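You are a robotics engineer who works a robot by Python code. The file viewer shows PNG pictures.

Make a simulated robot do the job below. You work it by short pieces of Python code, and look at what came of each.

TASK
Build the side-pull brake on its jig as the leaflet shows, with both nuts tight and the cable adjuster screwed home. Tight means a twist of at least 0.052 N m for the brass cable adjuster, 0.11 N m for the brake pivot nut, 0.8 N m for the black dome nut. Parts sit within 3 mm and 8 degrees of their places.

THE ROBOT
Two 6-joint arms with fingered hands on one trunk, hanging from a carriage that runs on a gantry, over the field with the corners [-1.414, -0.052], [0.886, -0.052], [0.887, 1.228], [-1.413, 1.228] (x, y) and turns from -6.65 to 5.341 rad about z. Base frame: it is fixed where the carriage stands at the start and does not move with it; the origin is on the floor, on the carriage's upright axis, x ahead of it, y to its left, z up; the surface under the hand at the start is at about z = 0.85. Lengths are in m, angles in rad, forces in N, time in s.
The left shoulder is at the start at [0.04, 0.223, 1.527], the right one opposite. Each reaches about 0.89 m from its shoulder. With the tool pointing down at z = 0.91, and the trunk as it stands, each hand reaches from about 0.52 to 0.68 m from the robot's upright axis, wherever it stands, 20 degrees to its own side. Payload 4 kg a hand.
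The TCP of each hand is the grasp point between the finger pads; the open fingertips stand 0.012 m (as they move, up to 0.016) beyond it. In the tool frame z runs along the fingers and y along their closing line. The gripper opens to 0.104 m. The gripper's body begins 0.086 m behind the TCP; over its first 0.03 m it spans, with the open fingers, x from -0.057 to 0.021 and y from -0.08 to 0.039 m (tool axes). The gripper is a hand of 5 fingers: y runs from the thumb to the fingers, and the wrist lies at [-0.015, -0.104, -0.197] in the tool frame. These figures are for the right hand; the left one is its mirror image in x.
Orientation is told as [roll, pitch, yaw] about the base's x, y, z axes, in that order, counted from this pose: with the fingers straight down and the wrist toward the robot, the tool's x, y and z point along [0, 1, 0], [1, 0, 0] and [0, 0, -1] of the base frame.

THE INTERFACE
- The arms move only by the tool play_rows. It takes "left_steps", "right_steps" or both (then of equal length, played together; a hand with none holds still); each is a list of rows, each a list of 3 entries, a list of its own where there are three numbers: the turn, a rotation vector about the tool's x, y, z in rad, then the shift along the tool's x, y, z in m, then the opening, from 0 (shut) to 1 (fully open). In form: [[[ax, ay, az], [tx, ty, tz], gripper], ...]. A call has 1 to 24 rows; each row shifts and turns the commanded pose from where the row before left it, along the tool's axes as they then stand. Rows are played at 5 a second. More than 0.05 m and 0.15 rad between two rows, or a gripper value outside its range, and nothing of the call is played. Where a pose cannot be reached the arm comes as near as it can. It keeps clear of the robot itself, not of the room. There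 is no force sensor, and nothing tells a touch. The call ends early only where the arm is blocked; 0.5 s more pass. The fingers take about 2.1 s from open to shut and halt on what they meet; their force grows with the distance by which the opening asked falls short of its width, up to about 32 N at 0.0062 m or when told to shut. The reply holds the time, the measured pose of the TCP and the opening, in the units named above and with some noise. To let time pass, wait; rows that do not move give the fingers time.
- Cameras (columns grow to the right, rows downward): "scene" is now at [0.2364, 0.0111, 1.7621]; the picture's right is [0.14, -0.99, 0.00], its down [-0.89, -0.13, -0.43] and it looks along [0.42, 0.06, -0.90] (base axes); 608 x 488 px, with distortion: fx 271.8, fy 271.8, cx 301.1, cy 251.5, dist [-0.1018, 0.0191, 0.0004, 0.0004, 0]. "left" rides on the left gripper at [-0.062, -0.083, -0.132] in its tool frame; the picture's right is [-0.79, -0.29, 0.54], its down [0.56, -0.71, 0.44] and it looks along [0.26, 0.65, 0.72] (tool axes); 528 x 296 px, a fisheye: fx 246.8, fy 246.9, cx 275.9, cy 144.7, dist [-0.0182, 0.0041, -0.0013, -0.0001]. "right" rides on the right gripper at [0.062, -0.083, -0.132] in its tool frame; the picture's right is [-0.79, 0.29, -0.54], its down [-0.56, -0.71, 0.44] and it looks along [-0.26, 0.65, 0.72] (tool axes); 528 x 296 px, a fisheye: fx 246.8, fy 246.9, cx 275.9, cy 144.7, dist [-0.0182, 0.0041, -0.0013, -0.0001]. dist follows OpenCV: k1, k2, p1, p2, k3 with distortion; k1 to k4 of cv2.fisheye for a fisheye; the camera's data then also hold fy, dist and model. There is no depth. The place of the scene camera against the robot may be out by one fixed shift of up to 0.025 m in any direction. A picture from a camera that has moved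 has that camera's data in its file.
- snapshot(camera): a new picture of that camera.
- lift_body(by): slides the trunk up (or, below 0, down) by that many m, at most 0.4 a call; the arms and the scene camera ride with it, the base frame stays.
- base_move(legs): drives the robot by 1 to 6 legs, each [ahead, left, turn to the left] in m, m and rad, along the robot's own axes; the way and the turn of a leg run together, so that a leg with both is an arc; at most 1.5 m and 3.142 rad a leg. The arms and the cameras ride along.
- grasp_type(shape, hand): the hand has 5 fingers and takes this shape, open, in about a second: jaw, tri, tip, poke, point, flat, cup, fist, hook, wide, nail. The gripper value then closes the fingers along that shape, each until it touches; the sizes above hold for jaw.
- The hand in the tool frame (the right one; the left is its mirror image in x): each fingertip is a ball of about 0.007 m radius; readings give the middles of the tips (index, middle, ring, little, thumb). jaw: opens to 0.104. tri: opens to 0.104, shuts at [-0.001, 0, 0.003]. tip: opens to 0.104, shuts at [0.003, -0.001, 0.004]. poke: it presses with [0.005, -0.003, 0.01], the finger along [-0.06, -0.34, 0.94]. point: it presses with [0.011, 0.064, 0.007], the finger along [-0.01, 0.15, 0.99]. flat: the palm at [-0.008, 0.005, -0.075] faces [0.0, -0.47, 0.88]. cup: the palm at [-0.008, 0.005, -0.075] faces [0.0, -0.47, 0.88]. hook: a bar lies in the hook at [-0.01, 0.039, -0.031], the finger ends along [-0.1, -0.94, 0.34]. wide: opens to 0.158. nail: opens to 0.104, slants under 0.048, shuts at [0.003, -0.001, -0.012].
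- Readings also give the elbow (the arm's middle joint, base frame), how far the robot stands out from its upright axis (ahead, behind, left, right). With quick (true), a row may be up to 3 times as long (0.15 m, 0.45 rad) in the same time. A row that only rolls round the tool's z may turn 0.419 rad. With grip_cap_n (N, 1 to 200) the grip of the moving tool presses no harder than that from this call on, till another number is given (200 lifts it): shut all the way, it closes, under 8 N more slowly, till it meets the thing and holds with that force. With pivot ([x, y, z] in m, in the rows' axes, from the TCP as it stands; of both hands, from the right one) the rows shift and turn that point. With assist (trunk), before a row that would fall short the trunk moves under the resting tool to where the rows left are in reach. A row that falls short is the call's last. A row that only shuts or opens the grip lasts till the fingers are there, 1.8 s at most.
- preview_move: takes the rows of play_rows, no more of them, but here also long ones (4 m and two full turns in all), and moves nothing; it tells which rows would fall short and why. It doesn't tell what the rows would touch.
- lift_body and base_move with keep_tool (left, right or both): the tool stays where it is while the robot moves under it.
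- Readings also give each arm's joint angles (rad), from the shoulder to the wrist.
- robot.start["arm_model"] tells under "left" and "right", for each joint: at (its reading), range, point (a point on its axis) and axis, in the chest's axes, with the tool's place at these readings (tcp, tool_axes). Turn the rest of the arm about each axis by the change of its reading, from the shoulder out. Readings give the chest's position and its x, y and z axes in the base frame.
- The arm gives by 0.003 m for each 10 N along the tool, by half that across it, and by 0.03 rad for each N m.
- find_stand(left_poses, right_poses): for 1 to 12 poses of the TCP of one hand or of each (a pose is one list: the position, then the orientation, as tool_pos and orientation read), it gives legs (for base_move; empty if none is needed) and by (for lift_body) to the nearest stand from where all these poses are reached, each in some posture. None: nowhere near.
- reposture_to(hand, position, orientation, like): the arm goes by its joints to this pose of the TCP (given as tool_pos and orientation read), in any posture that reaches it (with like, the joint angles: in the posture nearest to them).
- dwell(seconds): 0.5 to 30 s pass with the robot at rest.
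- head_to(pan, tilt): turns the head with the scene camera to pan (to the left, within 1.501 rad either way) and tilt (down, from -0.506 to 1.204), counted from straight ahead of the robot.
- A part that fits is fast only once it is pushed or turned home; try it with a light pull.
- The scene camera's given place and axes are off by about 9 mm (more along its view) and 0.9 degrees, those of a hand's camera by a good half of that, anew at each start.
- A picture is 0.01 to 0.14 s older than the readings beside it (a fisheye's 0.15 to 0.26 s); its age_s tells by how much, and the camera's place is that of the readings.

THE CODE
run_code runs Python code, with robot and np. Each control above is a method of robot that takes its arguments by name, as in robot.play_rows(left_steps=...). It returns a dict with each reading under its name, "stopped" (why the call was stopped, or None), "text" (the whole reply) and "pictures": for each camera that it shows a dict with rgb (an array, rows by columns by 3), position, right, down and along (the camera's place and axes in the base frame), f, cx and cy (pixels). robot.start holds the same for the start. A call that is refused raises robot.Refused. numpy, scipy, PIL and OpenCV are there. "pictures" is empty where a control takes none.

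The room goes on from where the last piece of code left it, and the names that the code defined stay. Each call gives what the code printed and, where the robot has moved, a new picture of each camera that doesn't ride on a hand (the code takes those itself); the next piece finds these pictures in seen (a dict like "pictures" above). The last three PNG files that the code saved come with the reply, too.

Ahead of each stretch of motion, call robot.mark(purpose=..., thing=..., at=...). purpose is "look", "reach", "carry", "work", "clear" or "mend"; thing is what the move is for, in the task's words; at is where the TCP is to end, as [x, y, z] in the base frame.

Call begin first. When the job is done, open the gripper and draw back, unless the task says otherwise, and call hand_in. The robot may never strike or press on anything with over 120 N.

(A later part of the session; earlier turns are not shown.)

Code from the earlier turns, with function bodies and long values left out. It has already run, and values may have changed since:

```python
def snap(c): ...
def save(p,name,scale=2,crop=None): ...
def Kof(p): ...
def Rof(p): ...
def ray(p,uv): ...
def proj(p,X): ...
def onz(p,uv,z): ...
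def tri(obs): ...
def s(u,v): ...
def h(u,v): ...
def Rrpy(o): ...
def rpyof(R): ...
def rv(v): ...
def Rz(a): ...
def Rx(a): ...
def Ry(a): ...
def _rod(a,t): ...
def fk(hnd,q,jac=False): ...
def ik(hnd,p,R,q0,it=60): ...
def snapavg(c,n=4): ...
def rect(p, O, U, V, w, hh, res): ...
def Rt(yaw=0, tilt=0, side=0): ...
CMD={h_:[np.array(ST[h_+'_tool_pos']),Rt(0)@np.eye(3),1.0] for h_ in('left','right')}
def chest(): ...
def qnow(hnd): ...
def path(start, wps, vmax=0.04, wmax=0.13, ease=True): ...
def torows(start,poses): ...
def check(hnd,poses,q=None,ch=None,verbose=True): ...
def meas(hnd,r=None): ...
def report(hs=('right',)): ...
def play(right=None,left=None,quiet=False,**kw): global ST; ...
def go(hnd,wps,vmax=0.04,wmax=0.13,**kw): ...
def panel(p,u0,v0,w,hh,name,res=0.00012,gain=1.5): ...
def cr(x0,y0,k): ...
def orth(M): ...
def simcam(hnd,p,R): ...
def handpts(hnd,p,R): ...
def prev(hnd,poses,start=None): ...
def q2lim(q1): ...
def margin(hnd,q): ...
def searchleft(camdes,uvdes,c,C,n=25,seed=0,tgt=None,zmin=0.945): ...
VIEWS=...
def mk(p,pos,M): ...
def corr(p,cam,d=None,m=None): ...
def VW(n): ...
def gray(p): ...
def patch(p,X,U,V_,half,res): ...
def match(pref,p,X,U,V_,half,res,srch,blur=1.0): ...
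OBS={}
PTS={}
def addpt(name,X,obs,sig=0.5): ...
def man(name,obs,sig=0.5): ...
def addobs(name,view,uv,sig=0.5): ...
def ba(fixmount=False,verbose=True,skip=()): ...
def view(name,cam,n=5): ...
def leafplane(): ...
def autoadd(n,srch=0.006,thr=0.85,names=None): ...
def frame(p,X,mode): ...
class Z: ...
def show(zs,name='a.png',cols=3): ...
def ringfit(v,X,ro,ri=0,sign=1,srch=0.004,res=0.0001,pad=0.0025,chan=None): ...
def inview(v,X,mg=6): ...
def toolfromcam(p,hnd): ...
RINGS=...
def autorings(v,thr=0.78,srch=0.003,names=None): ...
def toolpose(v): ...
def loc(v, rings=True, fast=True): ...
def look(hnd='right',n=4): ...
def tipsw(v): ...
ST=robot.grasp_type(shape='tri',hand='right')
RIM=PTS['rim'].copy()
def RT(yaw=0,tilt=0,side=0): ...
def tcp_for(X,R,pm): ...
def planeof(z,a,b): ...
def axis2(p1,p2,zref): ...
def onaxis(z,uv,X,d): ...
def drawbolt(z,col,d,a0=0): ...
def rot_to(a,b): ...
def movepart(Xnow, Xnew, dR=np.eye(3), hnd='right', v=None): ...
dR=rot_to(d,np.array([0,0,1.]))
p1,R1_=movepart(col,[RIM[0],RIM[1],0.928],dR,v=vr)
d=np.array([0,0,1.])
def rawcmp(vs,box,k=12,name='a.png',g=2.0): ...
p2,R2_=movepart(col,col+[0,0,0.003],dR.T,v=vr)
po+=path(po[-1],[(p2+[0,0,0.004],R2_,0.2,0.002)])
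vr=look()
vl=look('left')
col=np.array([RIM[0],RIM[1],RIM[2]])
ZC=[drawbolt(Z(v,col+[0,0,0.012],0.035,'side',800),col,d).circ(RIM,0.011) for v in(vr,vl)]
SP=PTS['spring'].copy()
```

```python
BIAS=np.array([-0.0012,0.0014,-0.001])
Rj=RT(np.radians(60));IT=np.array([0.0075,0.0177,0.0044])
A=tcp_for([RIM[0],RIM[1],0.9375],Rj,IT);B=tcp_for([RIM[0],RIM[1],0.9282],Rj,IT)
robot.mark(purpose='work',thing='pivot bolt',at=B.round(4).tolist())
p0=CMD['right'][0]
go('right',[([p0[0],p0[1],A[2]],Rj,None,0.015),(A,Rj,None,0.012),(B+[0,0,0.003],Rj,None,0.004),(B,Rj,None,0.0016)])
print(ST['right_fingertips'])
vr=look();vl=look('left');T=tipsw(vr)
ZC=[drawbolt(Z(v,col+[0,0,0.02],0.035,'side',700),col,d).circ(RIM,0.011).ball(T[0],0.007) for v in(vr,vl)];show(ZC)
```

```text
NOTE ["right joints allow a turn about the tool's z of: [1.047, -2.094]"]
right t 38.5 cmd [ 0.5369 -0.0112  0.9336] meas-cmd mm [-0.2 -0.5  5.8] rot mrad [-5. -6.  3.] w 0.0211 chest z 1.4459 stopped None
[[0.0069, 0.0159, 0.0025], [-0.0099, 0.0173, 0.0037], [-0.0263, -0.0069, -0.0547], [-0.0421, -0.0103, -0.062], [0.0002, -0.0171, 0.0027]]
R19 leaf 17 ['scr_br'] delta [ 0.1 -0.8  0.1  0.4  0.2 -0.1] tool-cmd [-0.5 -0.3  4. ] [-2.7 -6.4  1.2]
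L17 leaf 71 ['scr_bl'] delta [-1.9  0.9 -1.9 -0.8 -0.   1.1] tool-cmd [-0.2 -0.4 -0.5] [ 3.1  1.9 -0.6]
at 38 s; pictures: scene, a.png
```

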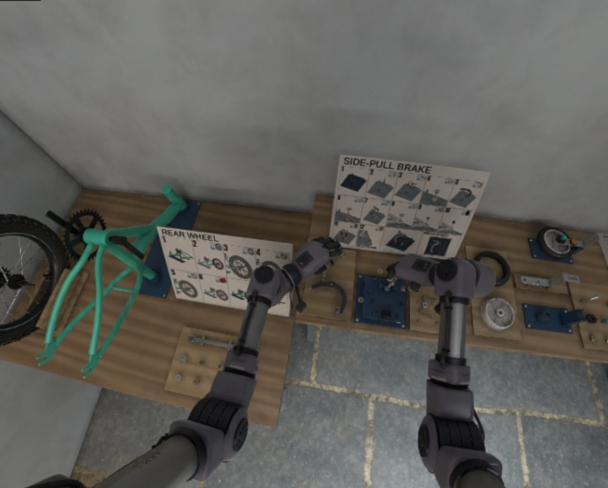

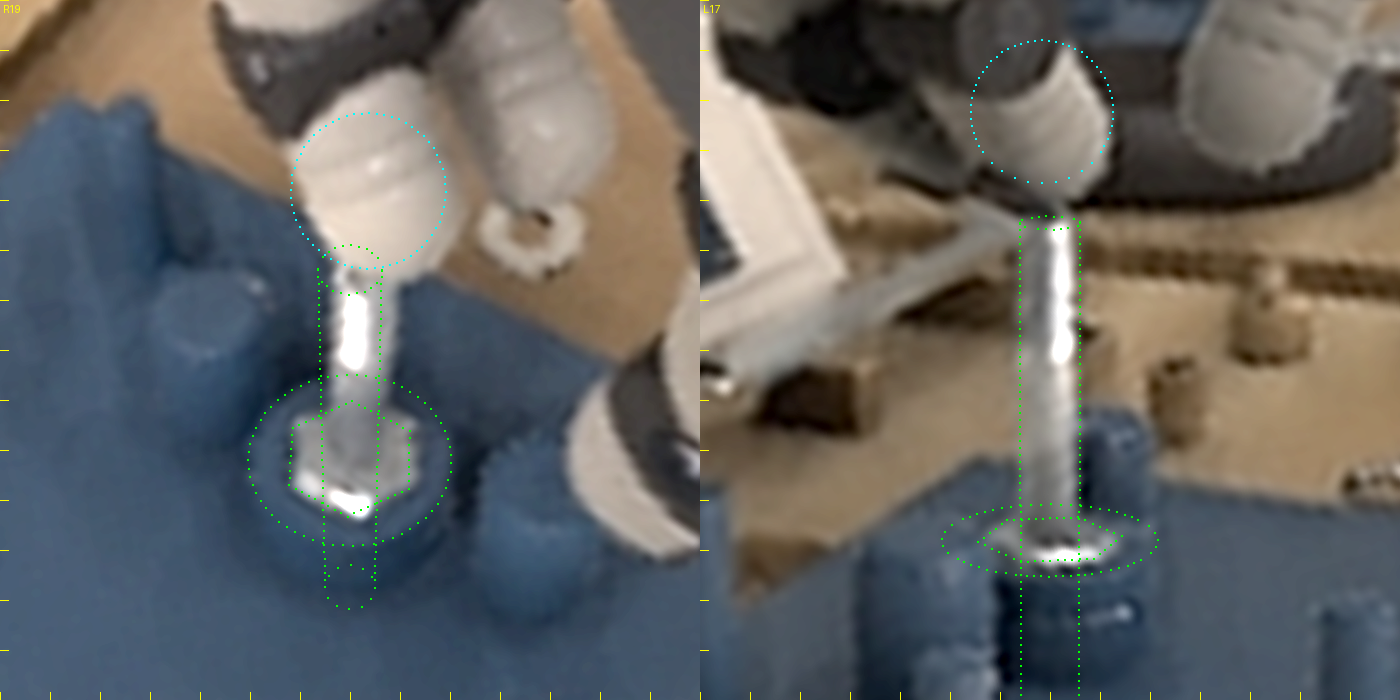

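```python
robot.mark(purpose='reach',thing='spring',at=[0.429,0.013,0.86])
go('right',[(B+[-0.004,0.002,0.03],Rj,None,0.015)])
ST=robot.grasp_type(shape='nail',hand='right');CMD['right'][2]=1.0
print(ST['right_fingertips'],ST['right_width'])
po=path(CMD['right'],[([0.505,0.005,0.935],RT(np.radians(87)),0.26)],0.04,0.06)
po=[(a,b,0.26) for a,b,_ in po]
play(right=po)
print(ST['right_fingertips'])
vr=look();vl=look('left');T=tipsw(vr)
show([Z(v,(T[0]+T[4])/2,0.04,'side',800).ball(T[0],0.007).ball(T[4],0.007) for v in(vr,vl)])
```

```text
NOTE ["right joints allow a turn about the tool's z of: [1.047, -1.047]"]
right t 39.5 cmd [ 0.5329 -0.0092  0.9636] meas-cmd mm [-1.2  0.3 -1.4] rot mrad [0. 1. 1.] w 0.021 chest z 1.4458 stopped None
[[0.0111, 0.0545, 0.0041], [-0.0104, -0.0038, -0.044], [-0.0263, -0.0069, -0.0547], [-0.0421, -0.0103, -0.062], [0.0009, -0.0584, 0.0018]] 0.0971
NOTE ["right joints allow a turn about the tool's z of: [1.745, -0.698]"]
right t 42.7 cmd [0.505 0.005 0.935] meas-cmd mm [-1.3  0.2 -0.2] rot mrad [-2.  2. -2.] w 0.0279 chest z 1.4458 stopped None
[[0.0078, 0.0188, -0.0117], [-0.0101, -0.0037, -0.0469], [-0.0263, -0.0069, -0.0547], [-0.0427, -0.0102, -0.0613], [0.0016, -0.0231, -0.0129]]
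R20 leaf 3 ['scr_fr'] delta [ 1.2 -0.2 -0.2  0.2  0.1 -0.4] tool-cmd [-2.2  2.4 -1.6] [ 0.6 -0.1 -2.5]
L18 leaf 74 ['scr_bl'] delta [-0.2 -1.1 -1.  -1.3 -0.2  0.3] tool-cmd [ 0.  -0.  -0.2] [ 4.5  1.7 -1.2]
at 43 s; pictures: scene, a.png
```

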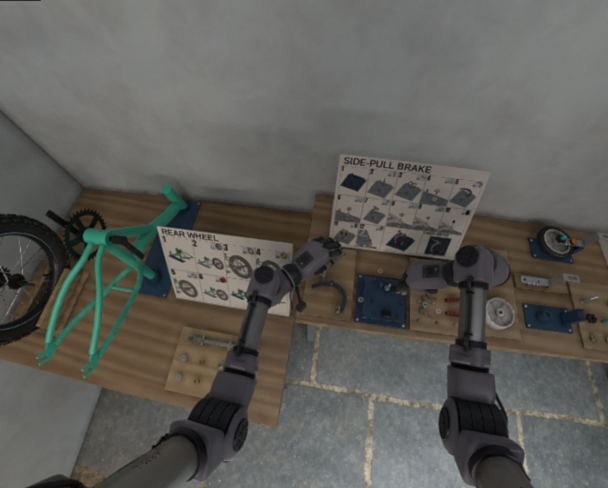

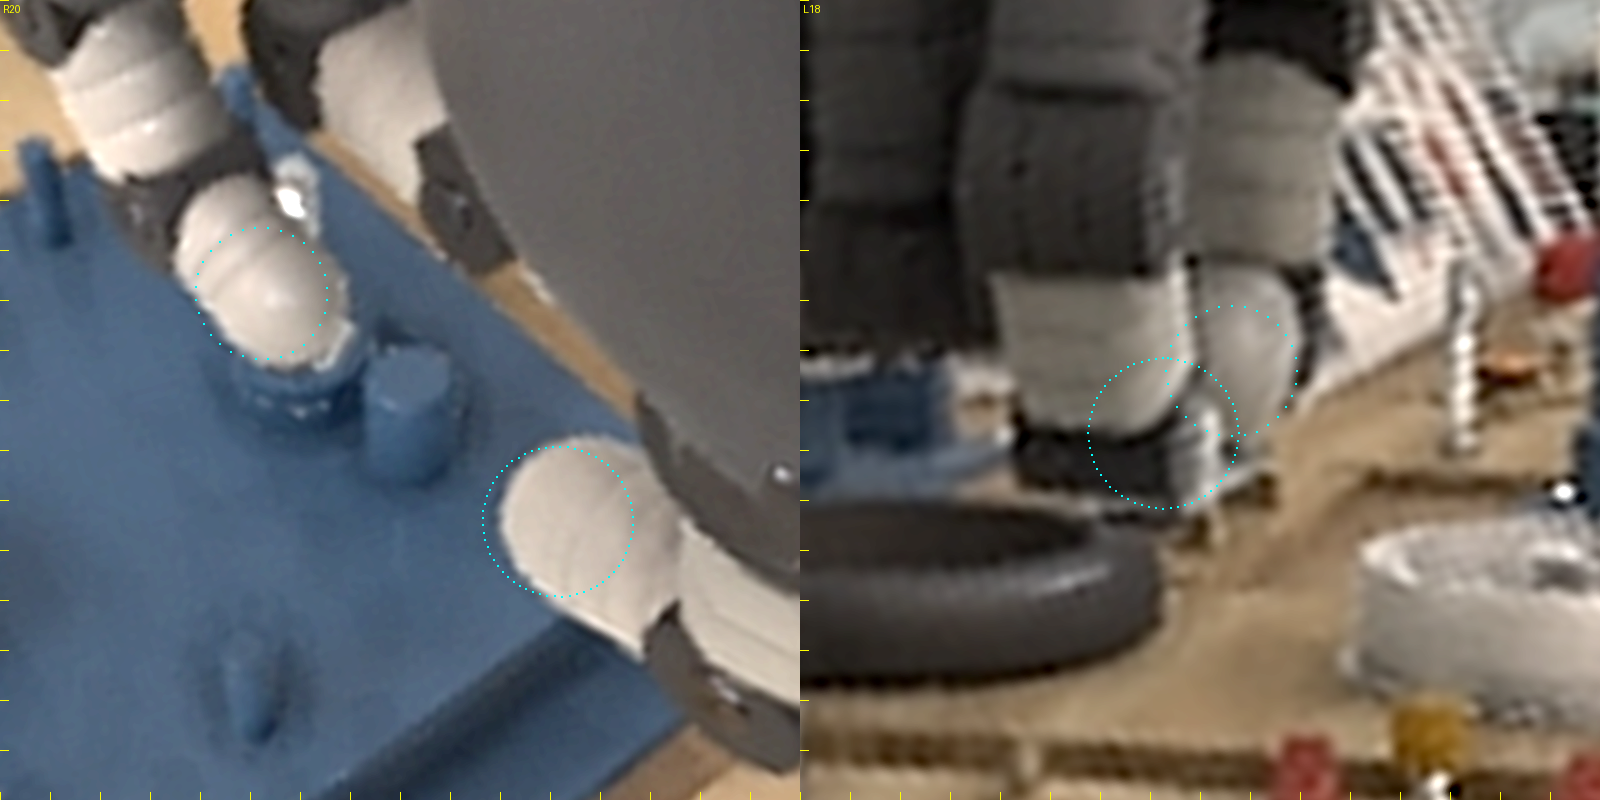

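```python
RINGS['spring']=(0.009,0.0033)
BIAS=np.array([-0.0019,0.0012,-0.001])
Rs=RT(np.radians(30));NM=np.array([0.0045,-0.0018,-0.003])
G=tcp_for([SP[0],SP[1],0.870],Rs,NM)
go('right',[(G+[0.012,0,0.035],RT(np.radians(45)),0.26,0.03),(G,Rs,0.26,0.015)])
vr=look();vl=look('left');T=tipsw(vr)
show([Z(v,SP+[0,0,0.008],0.04,'side',800).ball(T[0],0.007).ball(T[4],0.007).circ(SP,0.009) for v in(vr,vl)])
print(T[0],T[4],ST['right_fingertips'])
```

```text
NOTE ["right joints allow a turn about the tool's z of: [3.142, -1.571]"]
right t 45.0 cmd [0.4282 0.0084 0.868 ] meas-cmd mm [ 1.1  1.6 -0.9] rot mrad [ 3. -2. -2.] w 0.0271 chest z 1.4458 stopped None
R21 leaf 26 ['scr_br', 'scr_fl', 'scr_fr'] delta [ 0.1 -0.2  2.3 -0.2  0.3 -0.1] tool-cmd [-0.7  1.9 -1.2] [ 3.1 -3.4  0.2]
L19 leaf 71 ['scr_bl'] delta [ 0.5 -1.1 -1.6 -1.3  0.4  0.1] tool-cmd [ 0.1  0.4 -0.6] [ 5.1  1.6 -1.8]
[ 0.4436 -0.002   0.8785] [0.4183 0.0292 0.8795] [[0.0078, 0.0188, -0.0117], [-0.0101, -0.0037, -0.0469], [-0.0263, -0.0069, -0.0547], [-0.0426, -0.0107, -0.0619], [0.0016, -0.0209, -0.0127]]
at 45 s; pictures: scene, a.png
```

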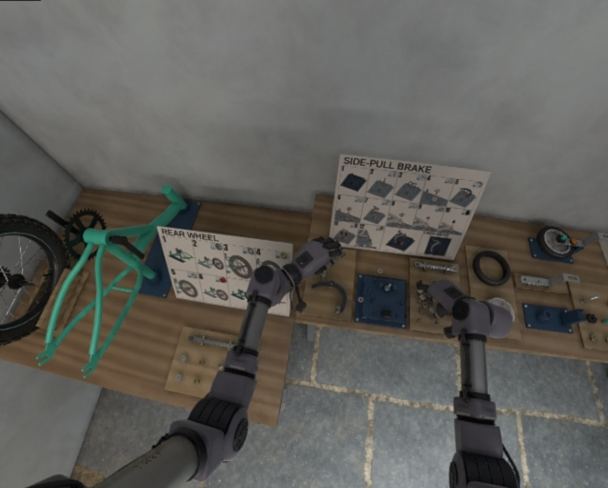

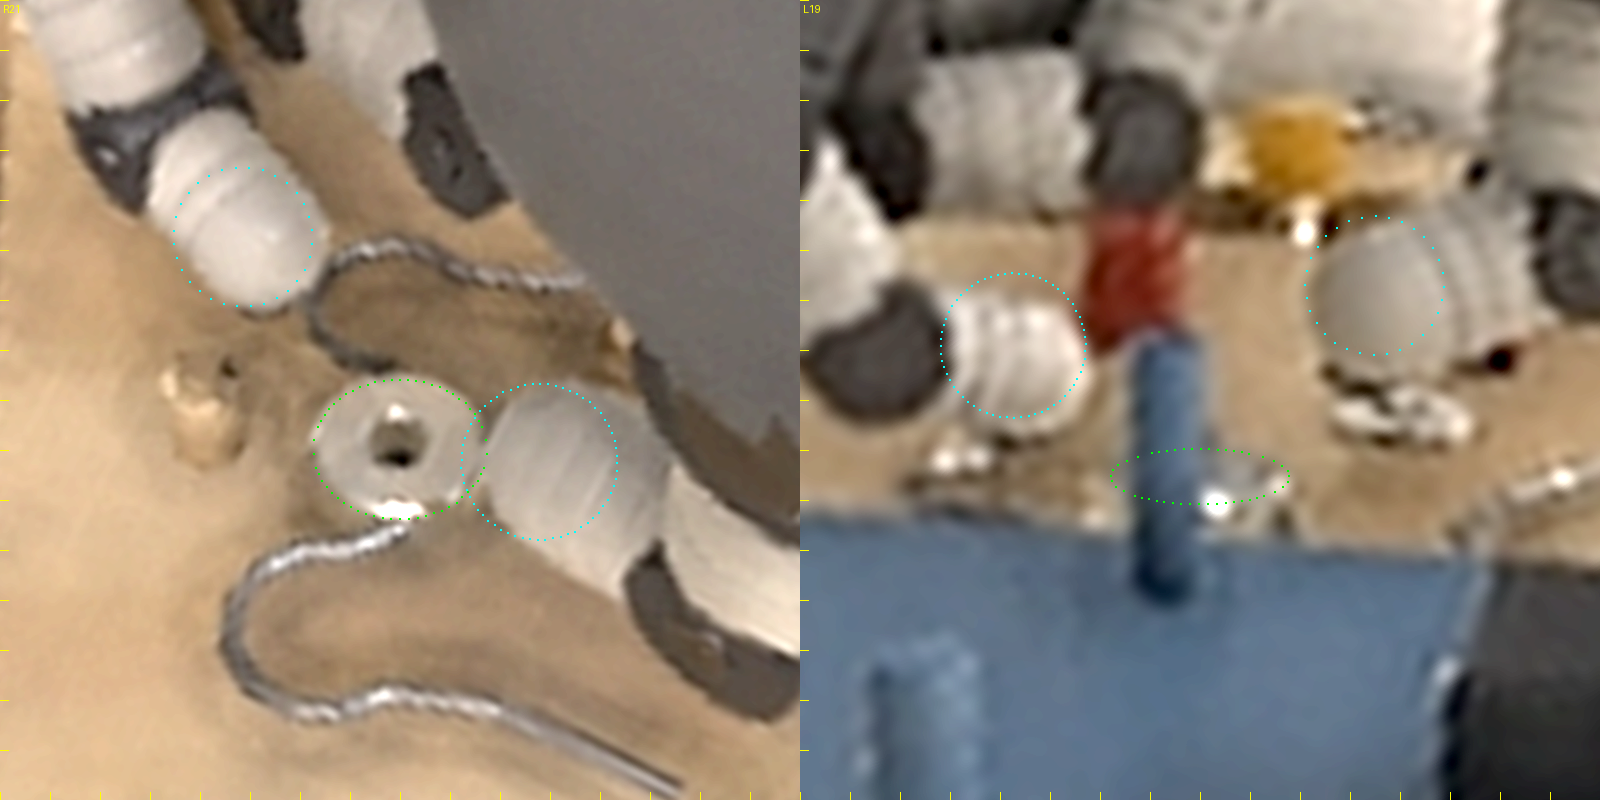

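```python
G=G+[-0.0008,0,-0.0155]
go('right',[(G+[0,0,0.004],Rs,None,0.006),(G,Rs,None,0.002)])
print(ST['right_fingertips'])
vr=look();T=tipsw(vr)
show([Z(vr,SP,0.035,m,800).ball(T[0],0.007).ball(T[4],0.007).circ(SP,0.009) for m in('side','top')])
print(T[0],T[4])
```

```text
NOTE ["right joints allow a turn about the tool's z of: [2.967, -1.396]"]
right t 46.2 cmd [0.4274 0.0084 0.8525] meas-cmd mm [ 0.2 -1.4  0.6] rot mrad [-2. -3.  4.] w 0.027 chest z 1.4459 stopped None
[[0.0076, 0.0181, -0.0127], [-0.0101, -0.0037, -0.0469], [-0.0263, -0.0069, -0.0547], [-0.0426, -0.0107, -0.0619], [0.0016, -0.0209, -0.0127]]
R22 leaf 23 ['scr_br', 'scr_fr'] delta [ 1.4  1.1  0.3 -0.2 -0.4 -1.2] tool-cmd [-0.6 -0.2  1.4] [ 1.5 -1.4  0.3]
[ 0.4425 -0.0036  0.8666] [0.4177 0.0271 0.8666]
at 46 s; pictures: scene, a.png
```

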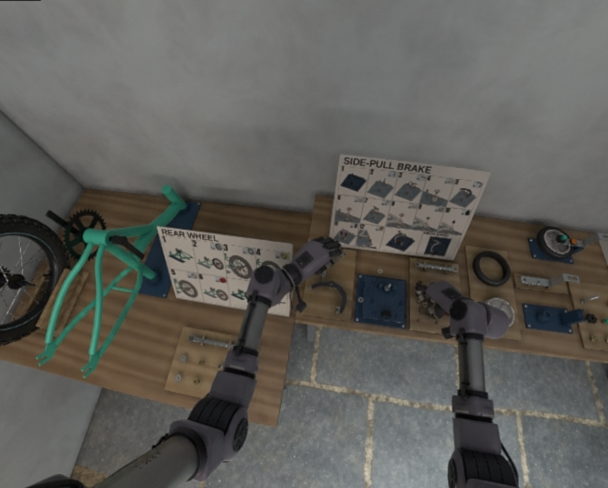

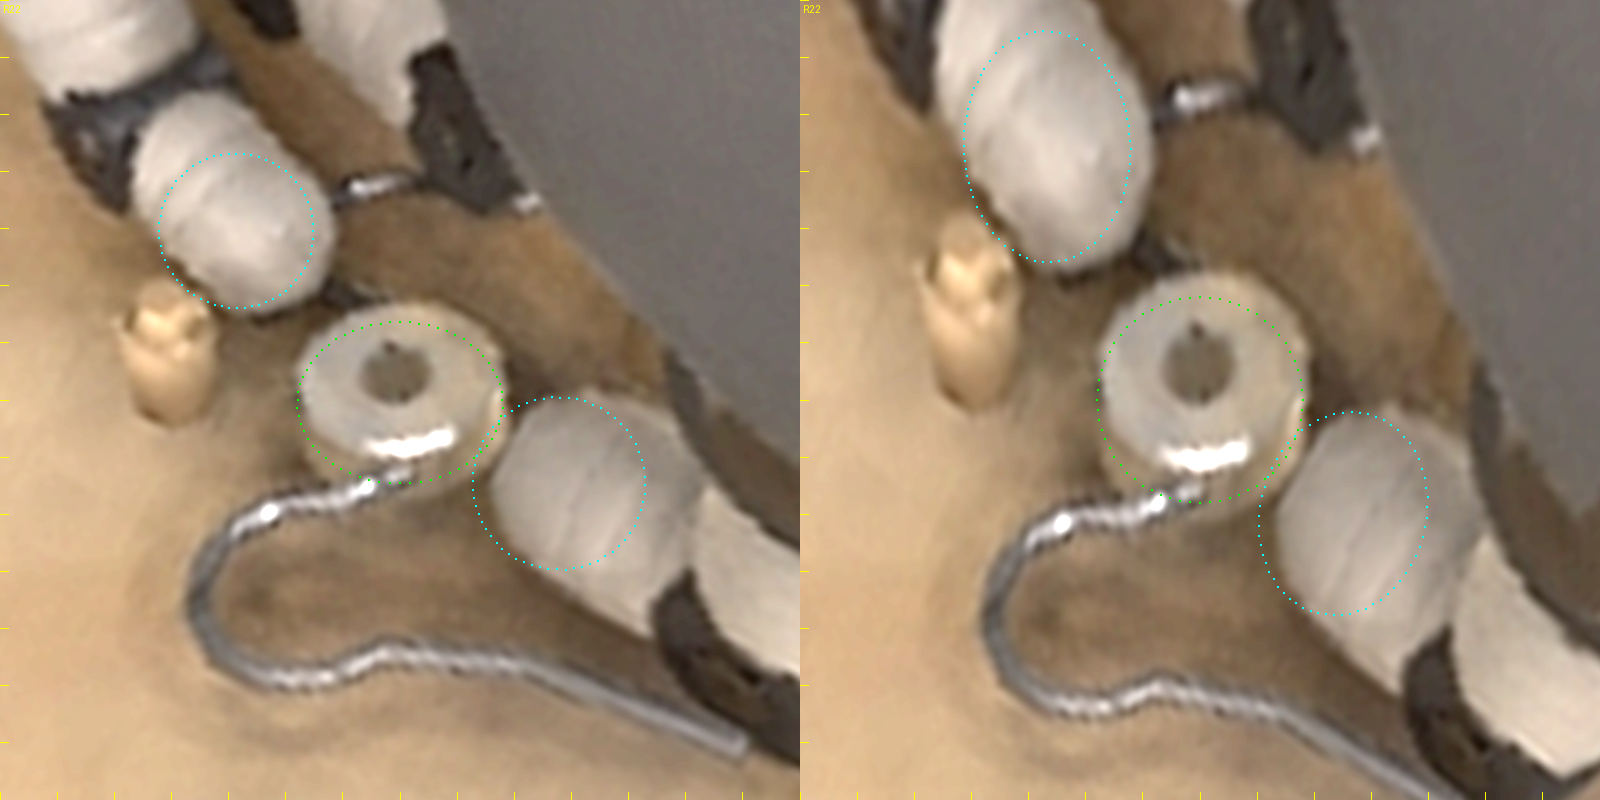

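```python
G=G+[-0.0005,0.0003,0.003]
go('right',[(G,Rs,None,0.002),(G,Rs,0.0)],grip_cap_n=4)
print(ST['right_fingertips'])
vr=look();T=tipsw(vr)
show([Z(vr,SP,0.035,m,800).ball(T[0],0.007).ball(T[4],0.007).circ(SP,0.009) for m in('side','top')])
print(T[0],T[4])
```

```text
NOTE ["right joints allow a turn about the tool's z of: [2.967, -1.396]"]
right t 47.7 cmd [0.4269 0.0087 0.8555] meas-cmd mm [-1.   0.9  0.6] rot mrad [ 1. -2. -1.] w 0.015 chest z 1.4458 stopped None
[[0.0068, 0.011, -0.0134], [-0.0099, -0.0035, -0.0488], [-0.0264, -0.007, -0.0565], [-0.0419, -0.0098, -0.0629], [0.0008, -0.0167, -0.013]]
R23 leaf 23 ['scr_br', 'scr_fl', 'scr_fr'] delta [-1.4 -0.7 -1.2 -0.2 -0.7  0.8] tool-cmd [-1.  -0.6 -0. ] [ 0.8 -1.8 -0.3]
[0.4373 0.002  0.8689] [0.4182 0.0229 0.8684]
at 48 s; pictures: scene, a.png
```

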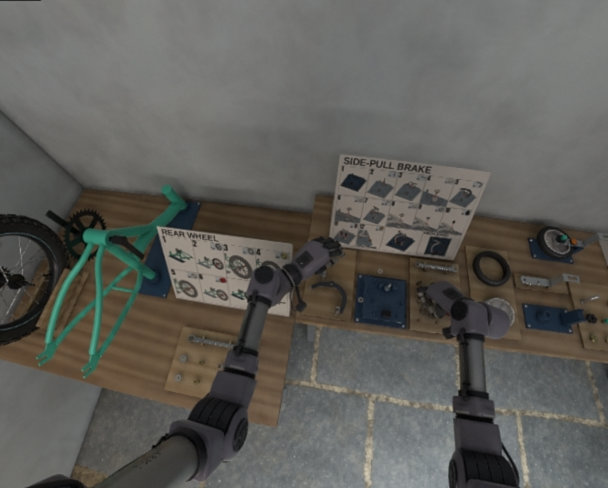

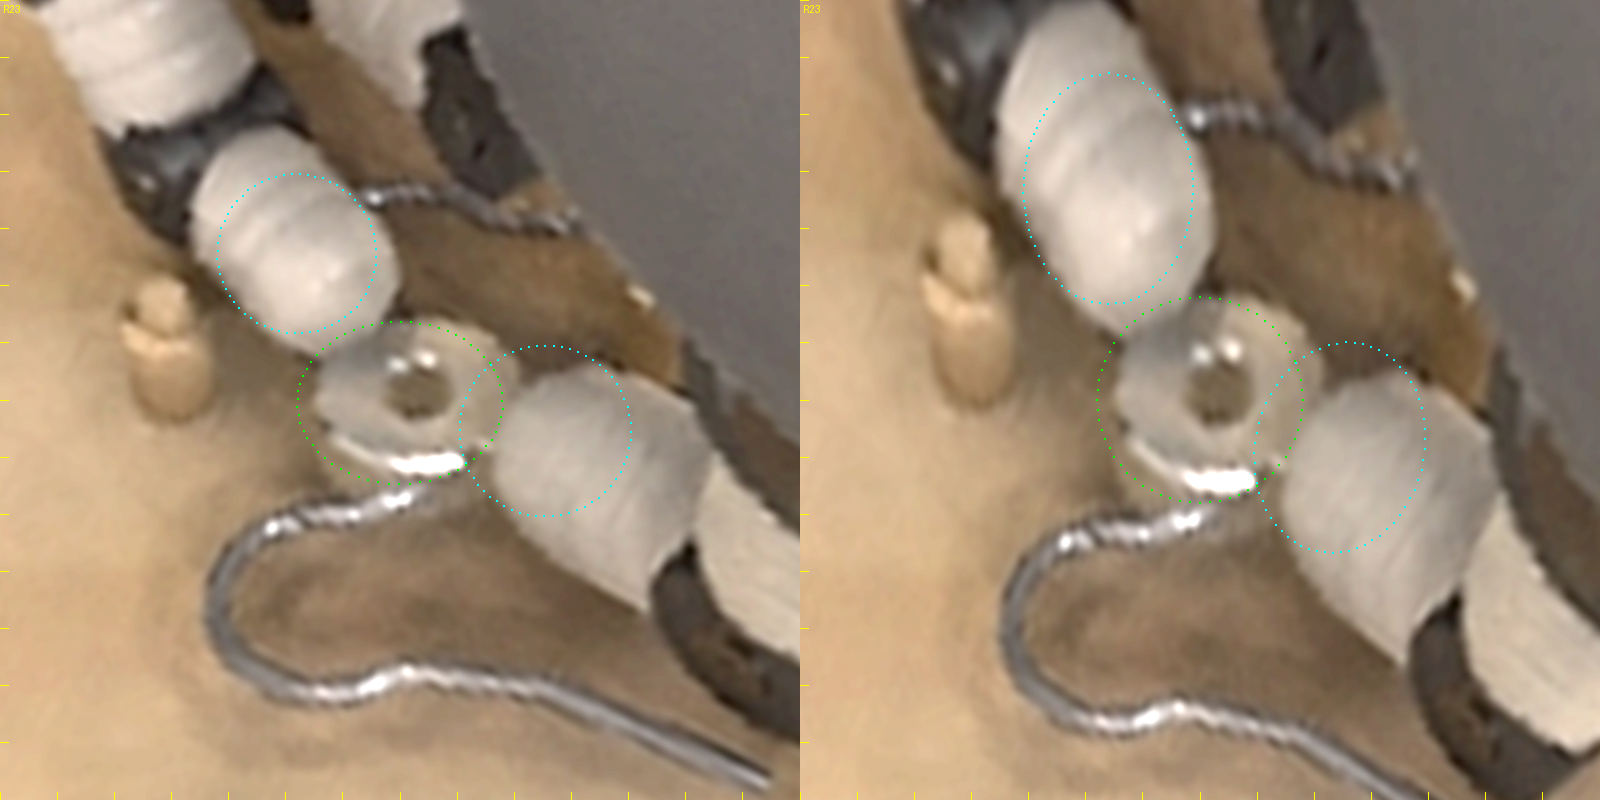

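```python
robot.mark(purpose='work',thing='spring',at=(G+[-0.001,0.0082,0]).round(4).tolist())
G2=G+[-0.001,0.0082,0.0005]
go('right',[(G2,Rs,None,0.003),(G2,Rs,None),(G2,Rs,0.25)])
Rs2=RT(np.radians(88))
G3=tcp_for([0.427,0.0215,0.872],Rs2,NM)
robot.mark(purpose='reach',thing='spring',at=(G3-[0,0,0.015]).round(4).tolist())
go('right',[(G2+[0,0,0.016],Rs,0.25,0.008),(G3+[0,0,0.002],Rs2,0.25)],wmax=0.2)
print(ST['right_fingertips'])
vr=look();T=tipsw(vr)
uv,sc,SP2=ringfit(vr,[0.427,0.0215,SP[2]],0.009,0.0033,chan=[0,0,1]);print(sc,SP2)
show([Z(vr,SP2,0.045,m,800).ball(T[0],0.007).ball(T[4],0.007).circ(SP2,0.009) for m in('side','top')])
print(T[0],T[4])
```

```text
NOTE ["right joints allow a turn about the tool's z of: [3.142, -1.396]"]
right t 50.0 cmd [0.4259 0.0169 0.856 ] meas-cmd mm [-0.4  0.7 -1. ] rot mrad [ 1. -2. -1.] w 0.0296 chest z 1.4458 stopped None
NOTE ["right joints allow a turn about the tool's z of: [4.363, -0.698]"]
right t 52.4 cmd [0.4305 0.0157 0.872 ] meas-cmd mm [ 0.3  1.4 -1.9] rot mrad [ 2.  1. -1.] w 0.0253 chest z 1.4458 stopped None
[[0.0089, 0.0186, -0.0122], [-0.01, -0.0039, -0.0466], [-0.0267, -0.0074, -0.0547], [-0.0426, -0.0099, -0.0618], [0.0001, -0.0209, -0.0132]]
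R24 leaf 8 ['scr_fl', 'scr_fr'] delta [ 0.5  2.1 -1.3 -0.2 -1.  -0.9] tool-cmd [-1.5  2.3 -1.6] [1.4 1.6 0.2]
0.4627489149570465 [0.4256 0.0226 0.8617]
[0.4479 0.0264 0.8826] [0.4082 0.0188 0.8837]
at 52 s; pictures: scene, a.png
```

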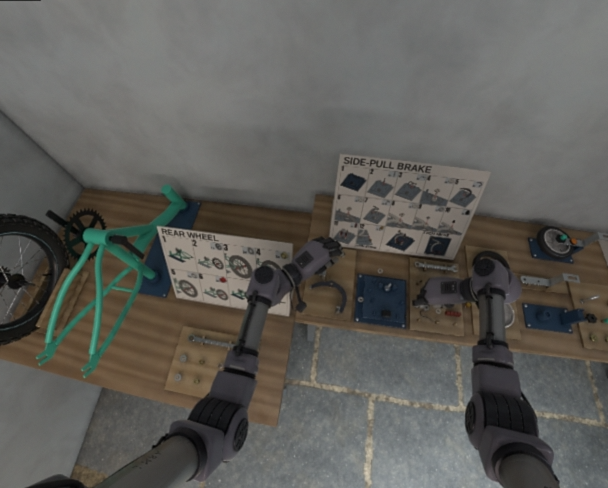

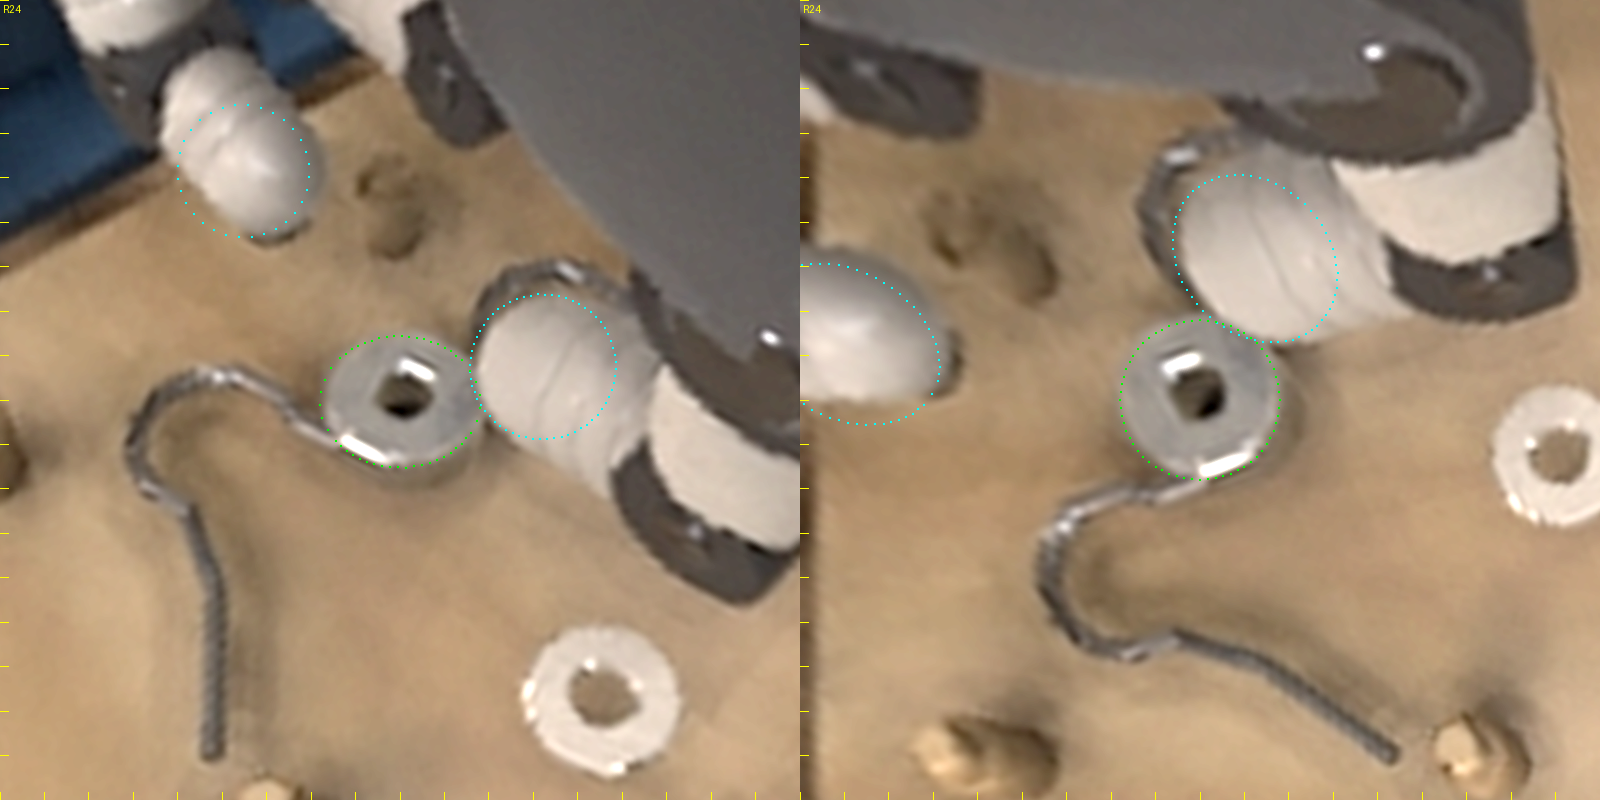

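```python
SP2=np.array([0.4256,0.0224,SP[2]]);PTS['spring_old']=PTS.pop('spring');OBS['spring_old']=OBS.pop('spring');RINGS.pop('spring')
G=CMD['right'][0].copy()+[-0.0008,0.0005,0];G[2]=0.8524
go('right',[(G+[0,0,0.004],Rs2,None,0.006),(G,Rs2,None,0.002)])
print(ST['right_fingertips'])
vr=look();T=tipsw(vr)
show([Z(vr,SP2,0.035,m,800).ball(T[0],0.007).ball(T[4],0.007).circ(SP2,0.009) for m in('side','top')])
print(T[0],T[4])
```

```text
NOTE ["right joints allow a turn about the tool's z of: [4.014, -0.524]"]
right t 53.7 cmd [0.4297 0.0162 0.8524] meas-cmd mm [-1.6  1.1  1.3] rot mrad [ 0. -1. -1.] w 0.0259 chest z 1.4459 stopped None
[[0.0089, 0.0186, -0.0122], [-0.01, -0.0039, -0.0466], [-0.0267, -0.0074, -0.0547], [-0.0426, -0.0099, -0.0618], [0.0001, -0.0209, -0.0132]]
R25 leaf 12 ['scr_fr'] delta [0.8 0.  1.  0.2 0.9 0.2] tool-cmd [-2.1  3.1  0.2] [2.8 1.  0.7]
[0.4465 0.0277 0.8647] [0.4068 0.0201 0.8658]
at 54 s; pictures: scene, a.png
```

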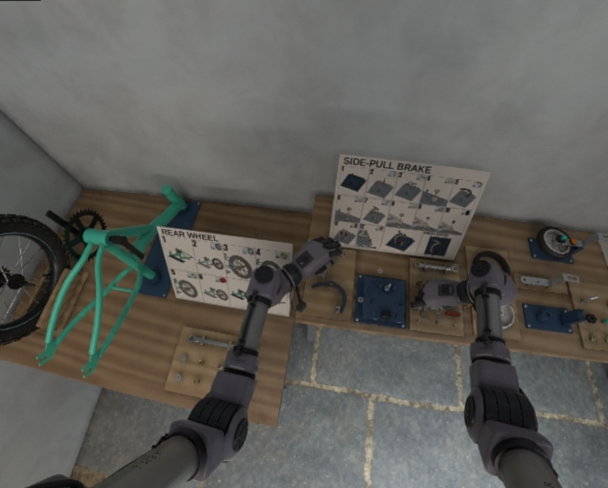

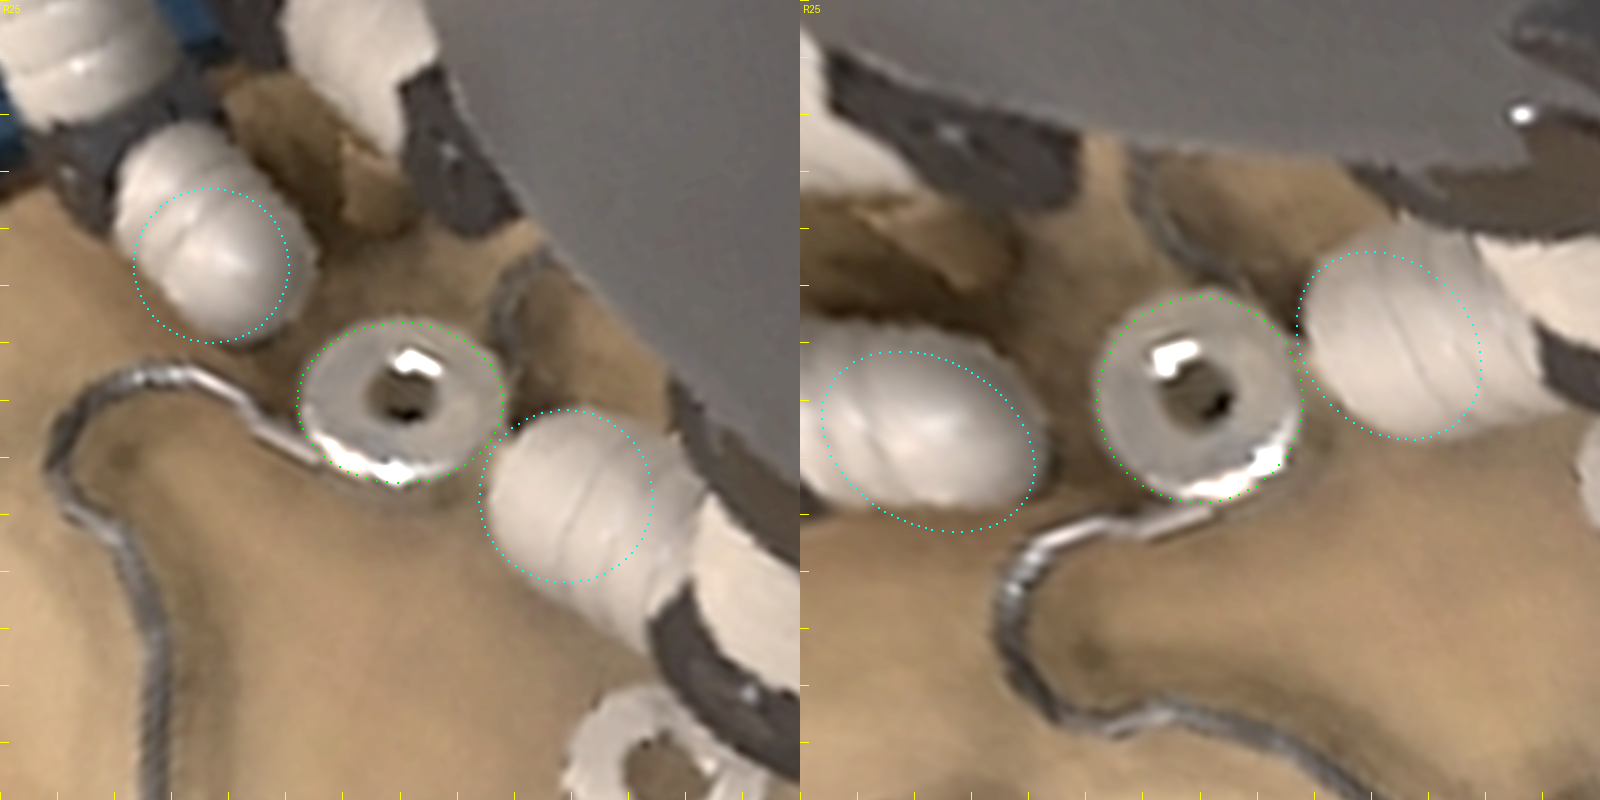

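```python
G=G+[0,-0.0006,0.0003]
go('right',[(G,Rs2,None),(G,Rs2,0.0)],grip_cap_n=5)
print(ST['right_fingertips'])
v0=look()
robot.mark(purpose='carry',thing='spring',at=[0.555,-0.012,0.89])
go('right',[(G+[0,0,0.022],Rs2,None,0.008)])
print(ST['right_fingertips'])
vr=look();vl=look('left');T=tipsw(vr)
X1=SP2+[0,0,0.021]
show([Z(v0,SP2,0.035,'side',600).circ(SP2,0.009),Z(vr,X1,0.035,'side',600).circ(X1,0.009),Z(vl,X1,0.045,'side',600).circ(X1,0.009)])
```

```text
NOTE ["right joints allow a turn about the tool's z of: [4.014, -0.349]"]
right t 54.5 cmd [0.4297 0.0156 0.8527] meas-cmd mm [-1.6  1.2  0.9] rot mrad [ 0. -1. -1.] w 0.0187 chest z 1.4458 stopped None
[[0.0074, 0.0147, -0.0124], [-0.01, -0.0039, -0.0466], [-0.0267, -0.0074, -0.0547], [-0.0426, -0.0099, -0.0618], [0.001, -0.0165, -0.0128]]
R26 leaf 12 ['scr_fl', 'scr_fr'] delta [ 0.5  1.2  0.8 -0.1  0.2 -0.5] tool-cmd [-2.6  2.4 -1. ] [2.3 2.1 0.4]
NOTE ["right joints allow a turn about the tool's z of: [4.363, -0.698]"]
right t 55.6 cmd [0.4297 0.0156 0.8747] meas-cmd mm [-0.8  1.1 -1. ] rot mrad [-1.  0.  4.] w 0.0126 chest z 1.4458 stopped None
[[0.0068, 0.0116, -0.0122], [-0.0095, -0.0037, -0.0538], [-0.027, -0.0057, -0.0609], [-0.0429, -0.0085, -0.0671], [-0.0002, -0.0165, -0.0125]]
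R27 leaf 7 ['scr_fr'] delta [ 0.1  1.7  0.5 -0.7  0.4 -0.6] tool-cmd [-2.2  2.7 -1.8] [1.8 2.3 1.1]
L20 leaf 71 ['scr_bl'] delta [ 0.4 -0.9 -1.7 -1.4  0.1  0.2] tool-cmd [-0.1  0.1 -0.3] [ 5.1  1.9 -2.1]
at 56 s; pictures: scene, a.png
```

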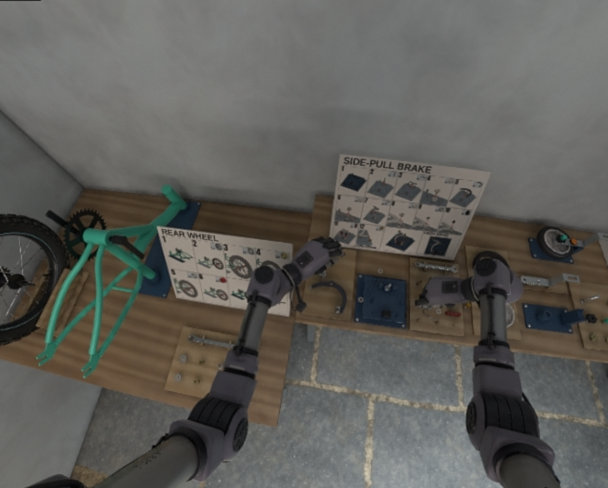

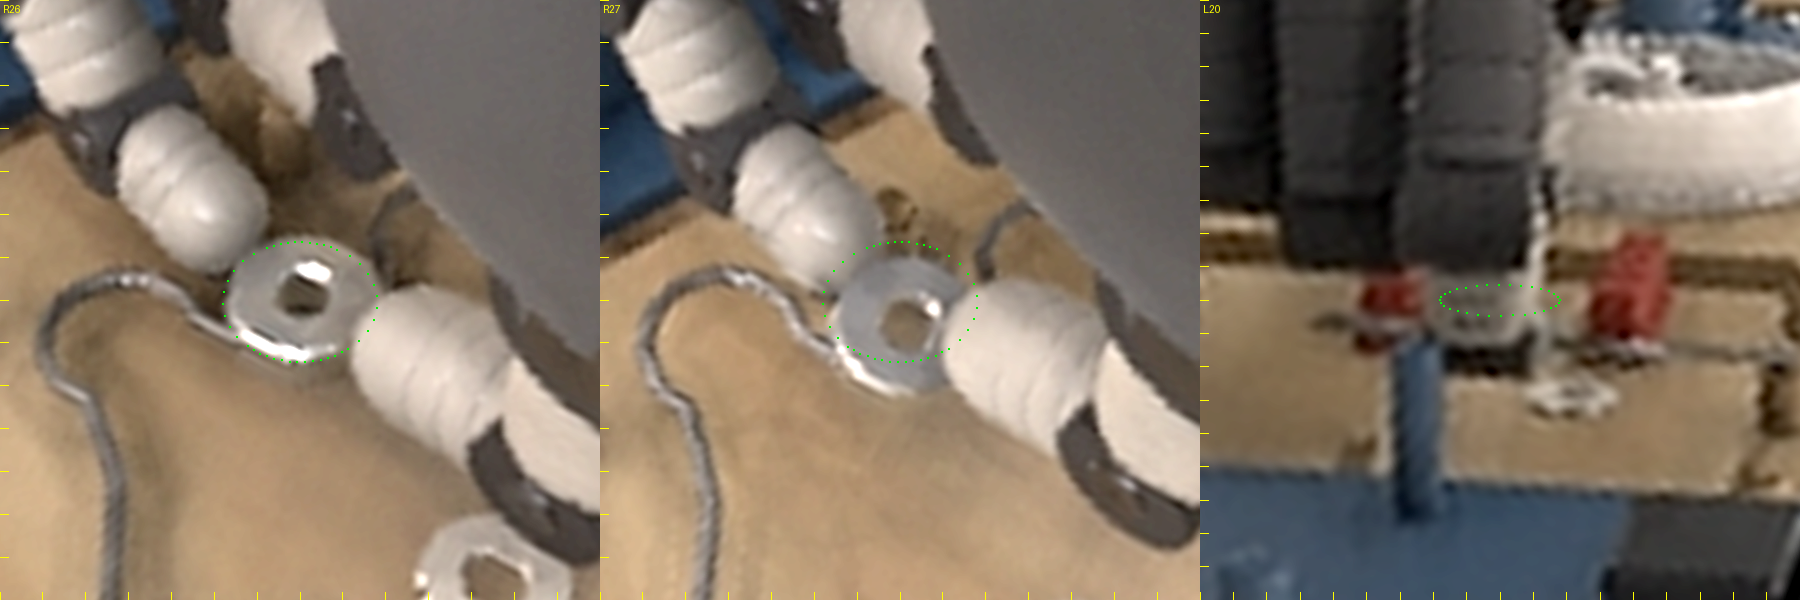

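```python
BIAS=np.array([-0.0008,0.0012,-0.001])
BT=np.array([RIM[0],RIM[1],0.9244])
Rj=RT(np.radians(13.5));HUBT=np.array([0.0035,-0.0025,-0.0055])
H=tcp_for(BT+[0,0,0.0125],Rj,HUBT);print(H)
wps=[(G+[0.004,0,0.05],RT(np.radians(82)),None,0.015),(np.r_[(G+0.55*(H-G))[:2],0.938],RT(np.radians(42)),None,0.03),(H+[-0.008,0.002,0.003],RT(np.radians(18)),None,0.025),(H,Rj,None,0.01)]
po=path(CMD['right'],wps,wmax=0.145)
print(len(po),prev('right',po+[(H-[0,0,0.04],Rj,0)]))
```

```text
[ 0.5527 -0.0166  0.9324]
11 every row is in reach
at 56 s; pictures: scene
```

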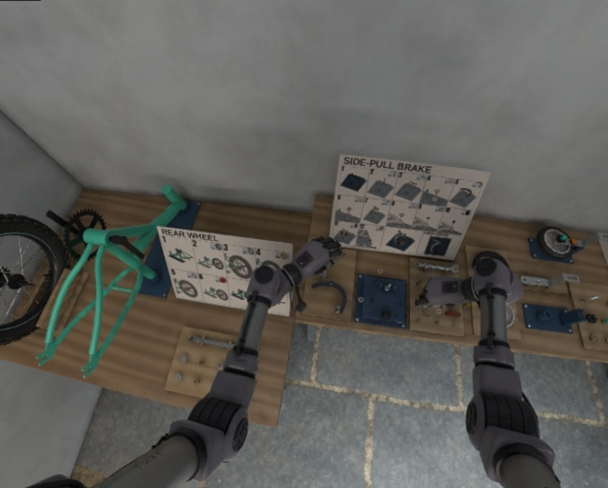

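```python
play(right=po)
print(ST['right_fingertips'])
vr=look();vl=look('left');T=tipsw(vr)
X1=BT+[0,0,0.0125]
ZC=[Z(v,X1-[0,0,0.008],0.05,'side',900).circ(X1,0.009).circ(BT,0.003).circ(RIM,0.011) for v in(vr,vl)];show(ZC)
```

```text
NOTE ["right joints allow a turn about the tool's z of: [0.0, -2.443]"]
right t 58.3 cmd [ 0.5527 -0.0166  0.9324] meas-cmd mm [-1.1 -0.1  0.5] rot mrad [-3. -3. -3.] w 0.0111 chest z 1.4458 stopped None
[[0.0073, 0.0103, -0.0117], [-0.0108, -0.0037, -0.0546], [-0.0271, -0.006, -0.0622], [-0.042, -0.0081, -0.067], [0.0015, -0.0144, -0.012]]
R28 leaf 36 ['washerB', 'scr_bl', 'scr_fl'] delta [ 1.1  0.1  2.9 -0.1  0.4 -0.6] tool-cmd [-0.4  0.5 -0.7] [-2.6 -3.2  0.1]
L21 leaf 67 ['scr_bl'] delta [ 0.3 -1.4 -1.  -1.   0.2  0.1] tool-cmd [ 0.3  0.3 -0.5] [ 5.   1.5 -1.4]
at 58 s; pictures: scene, a.png
```

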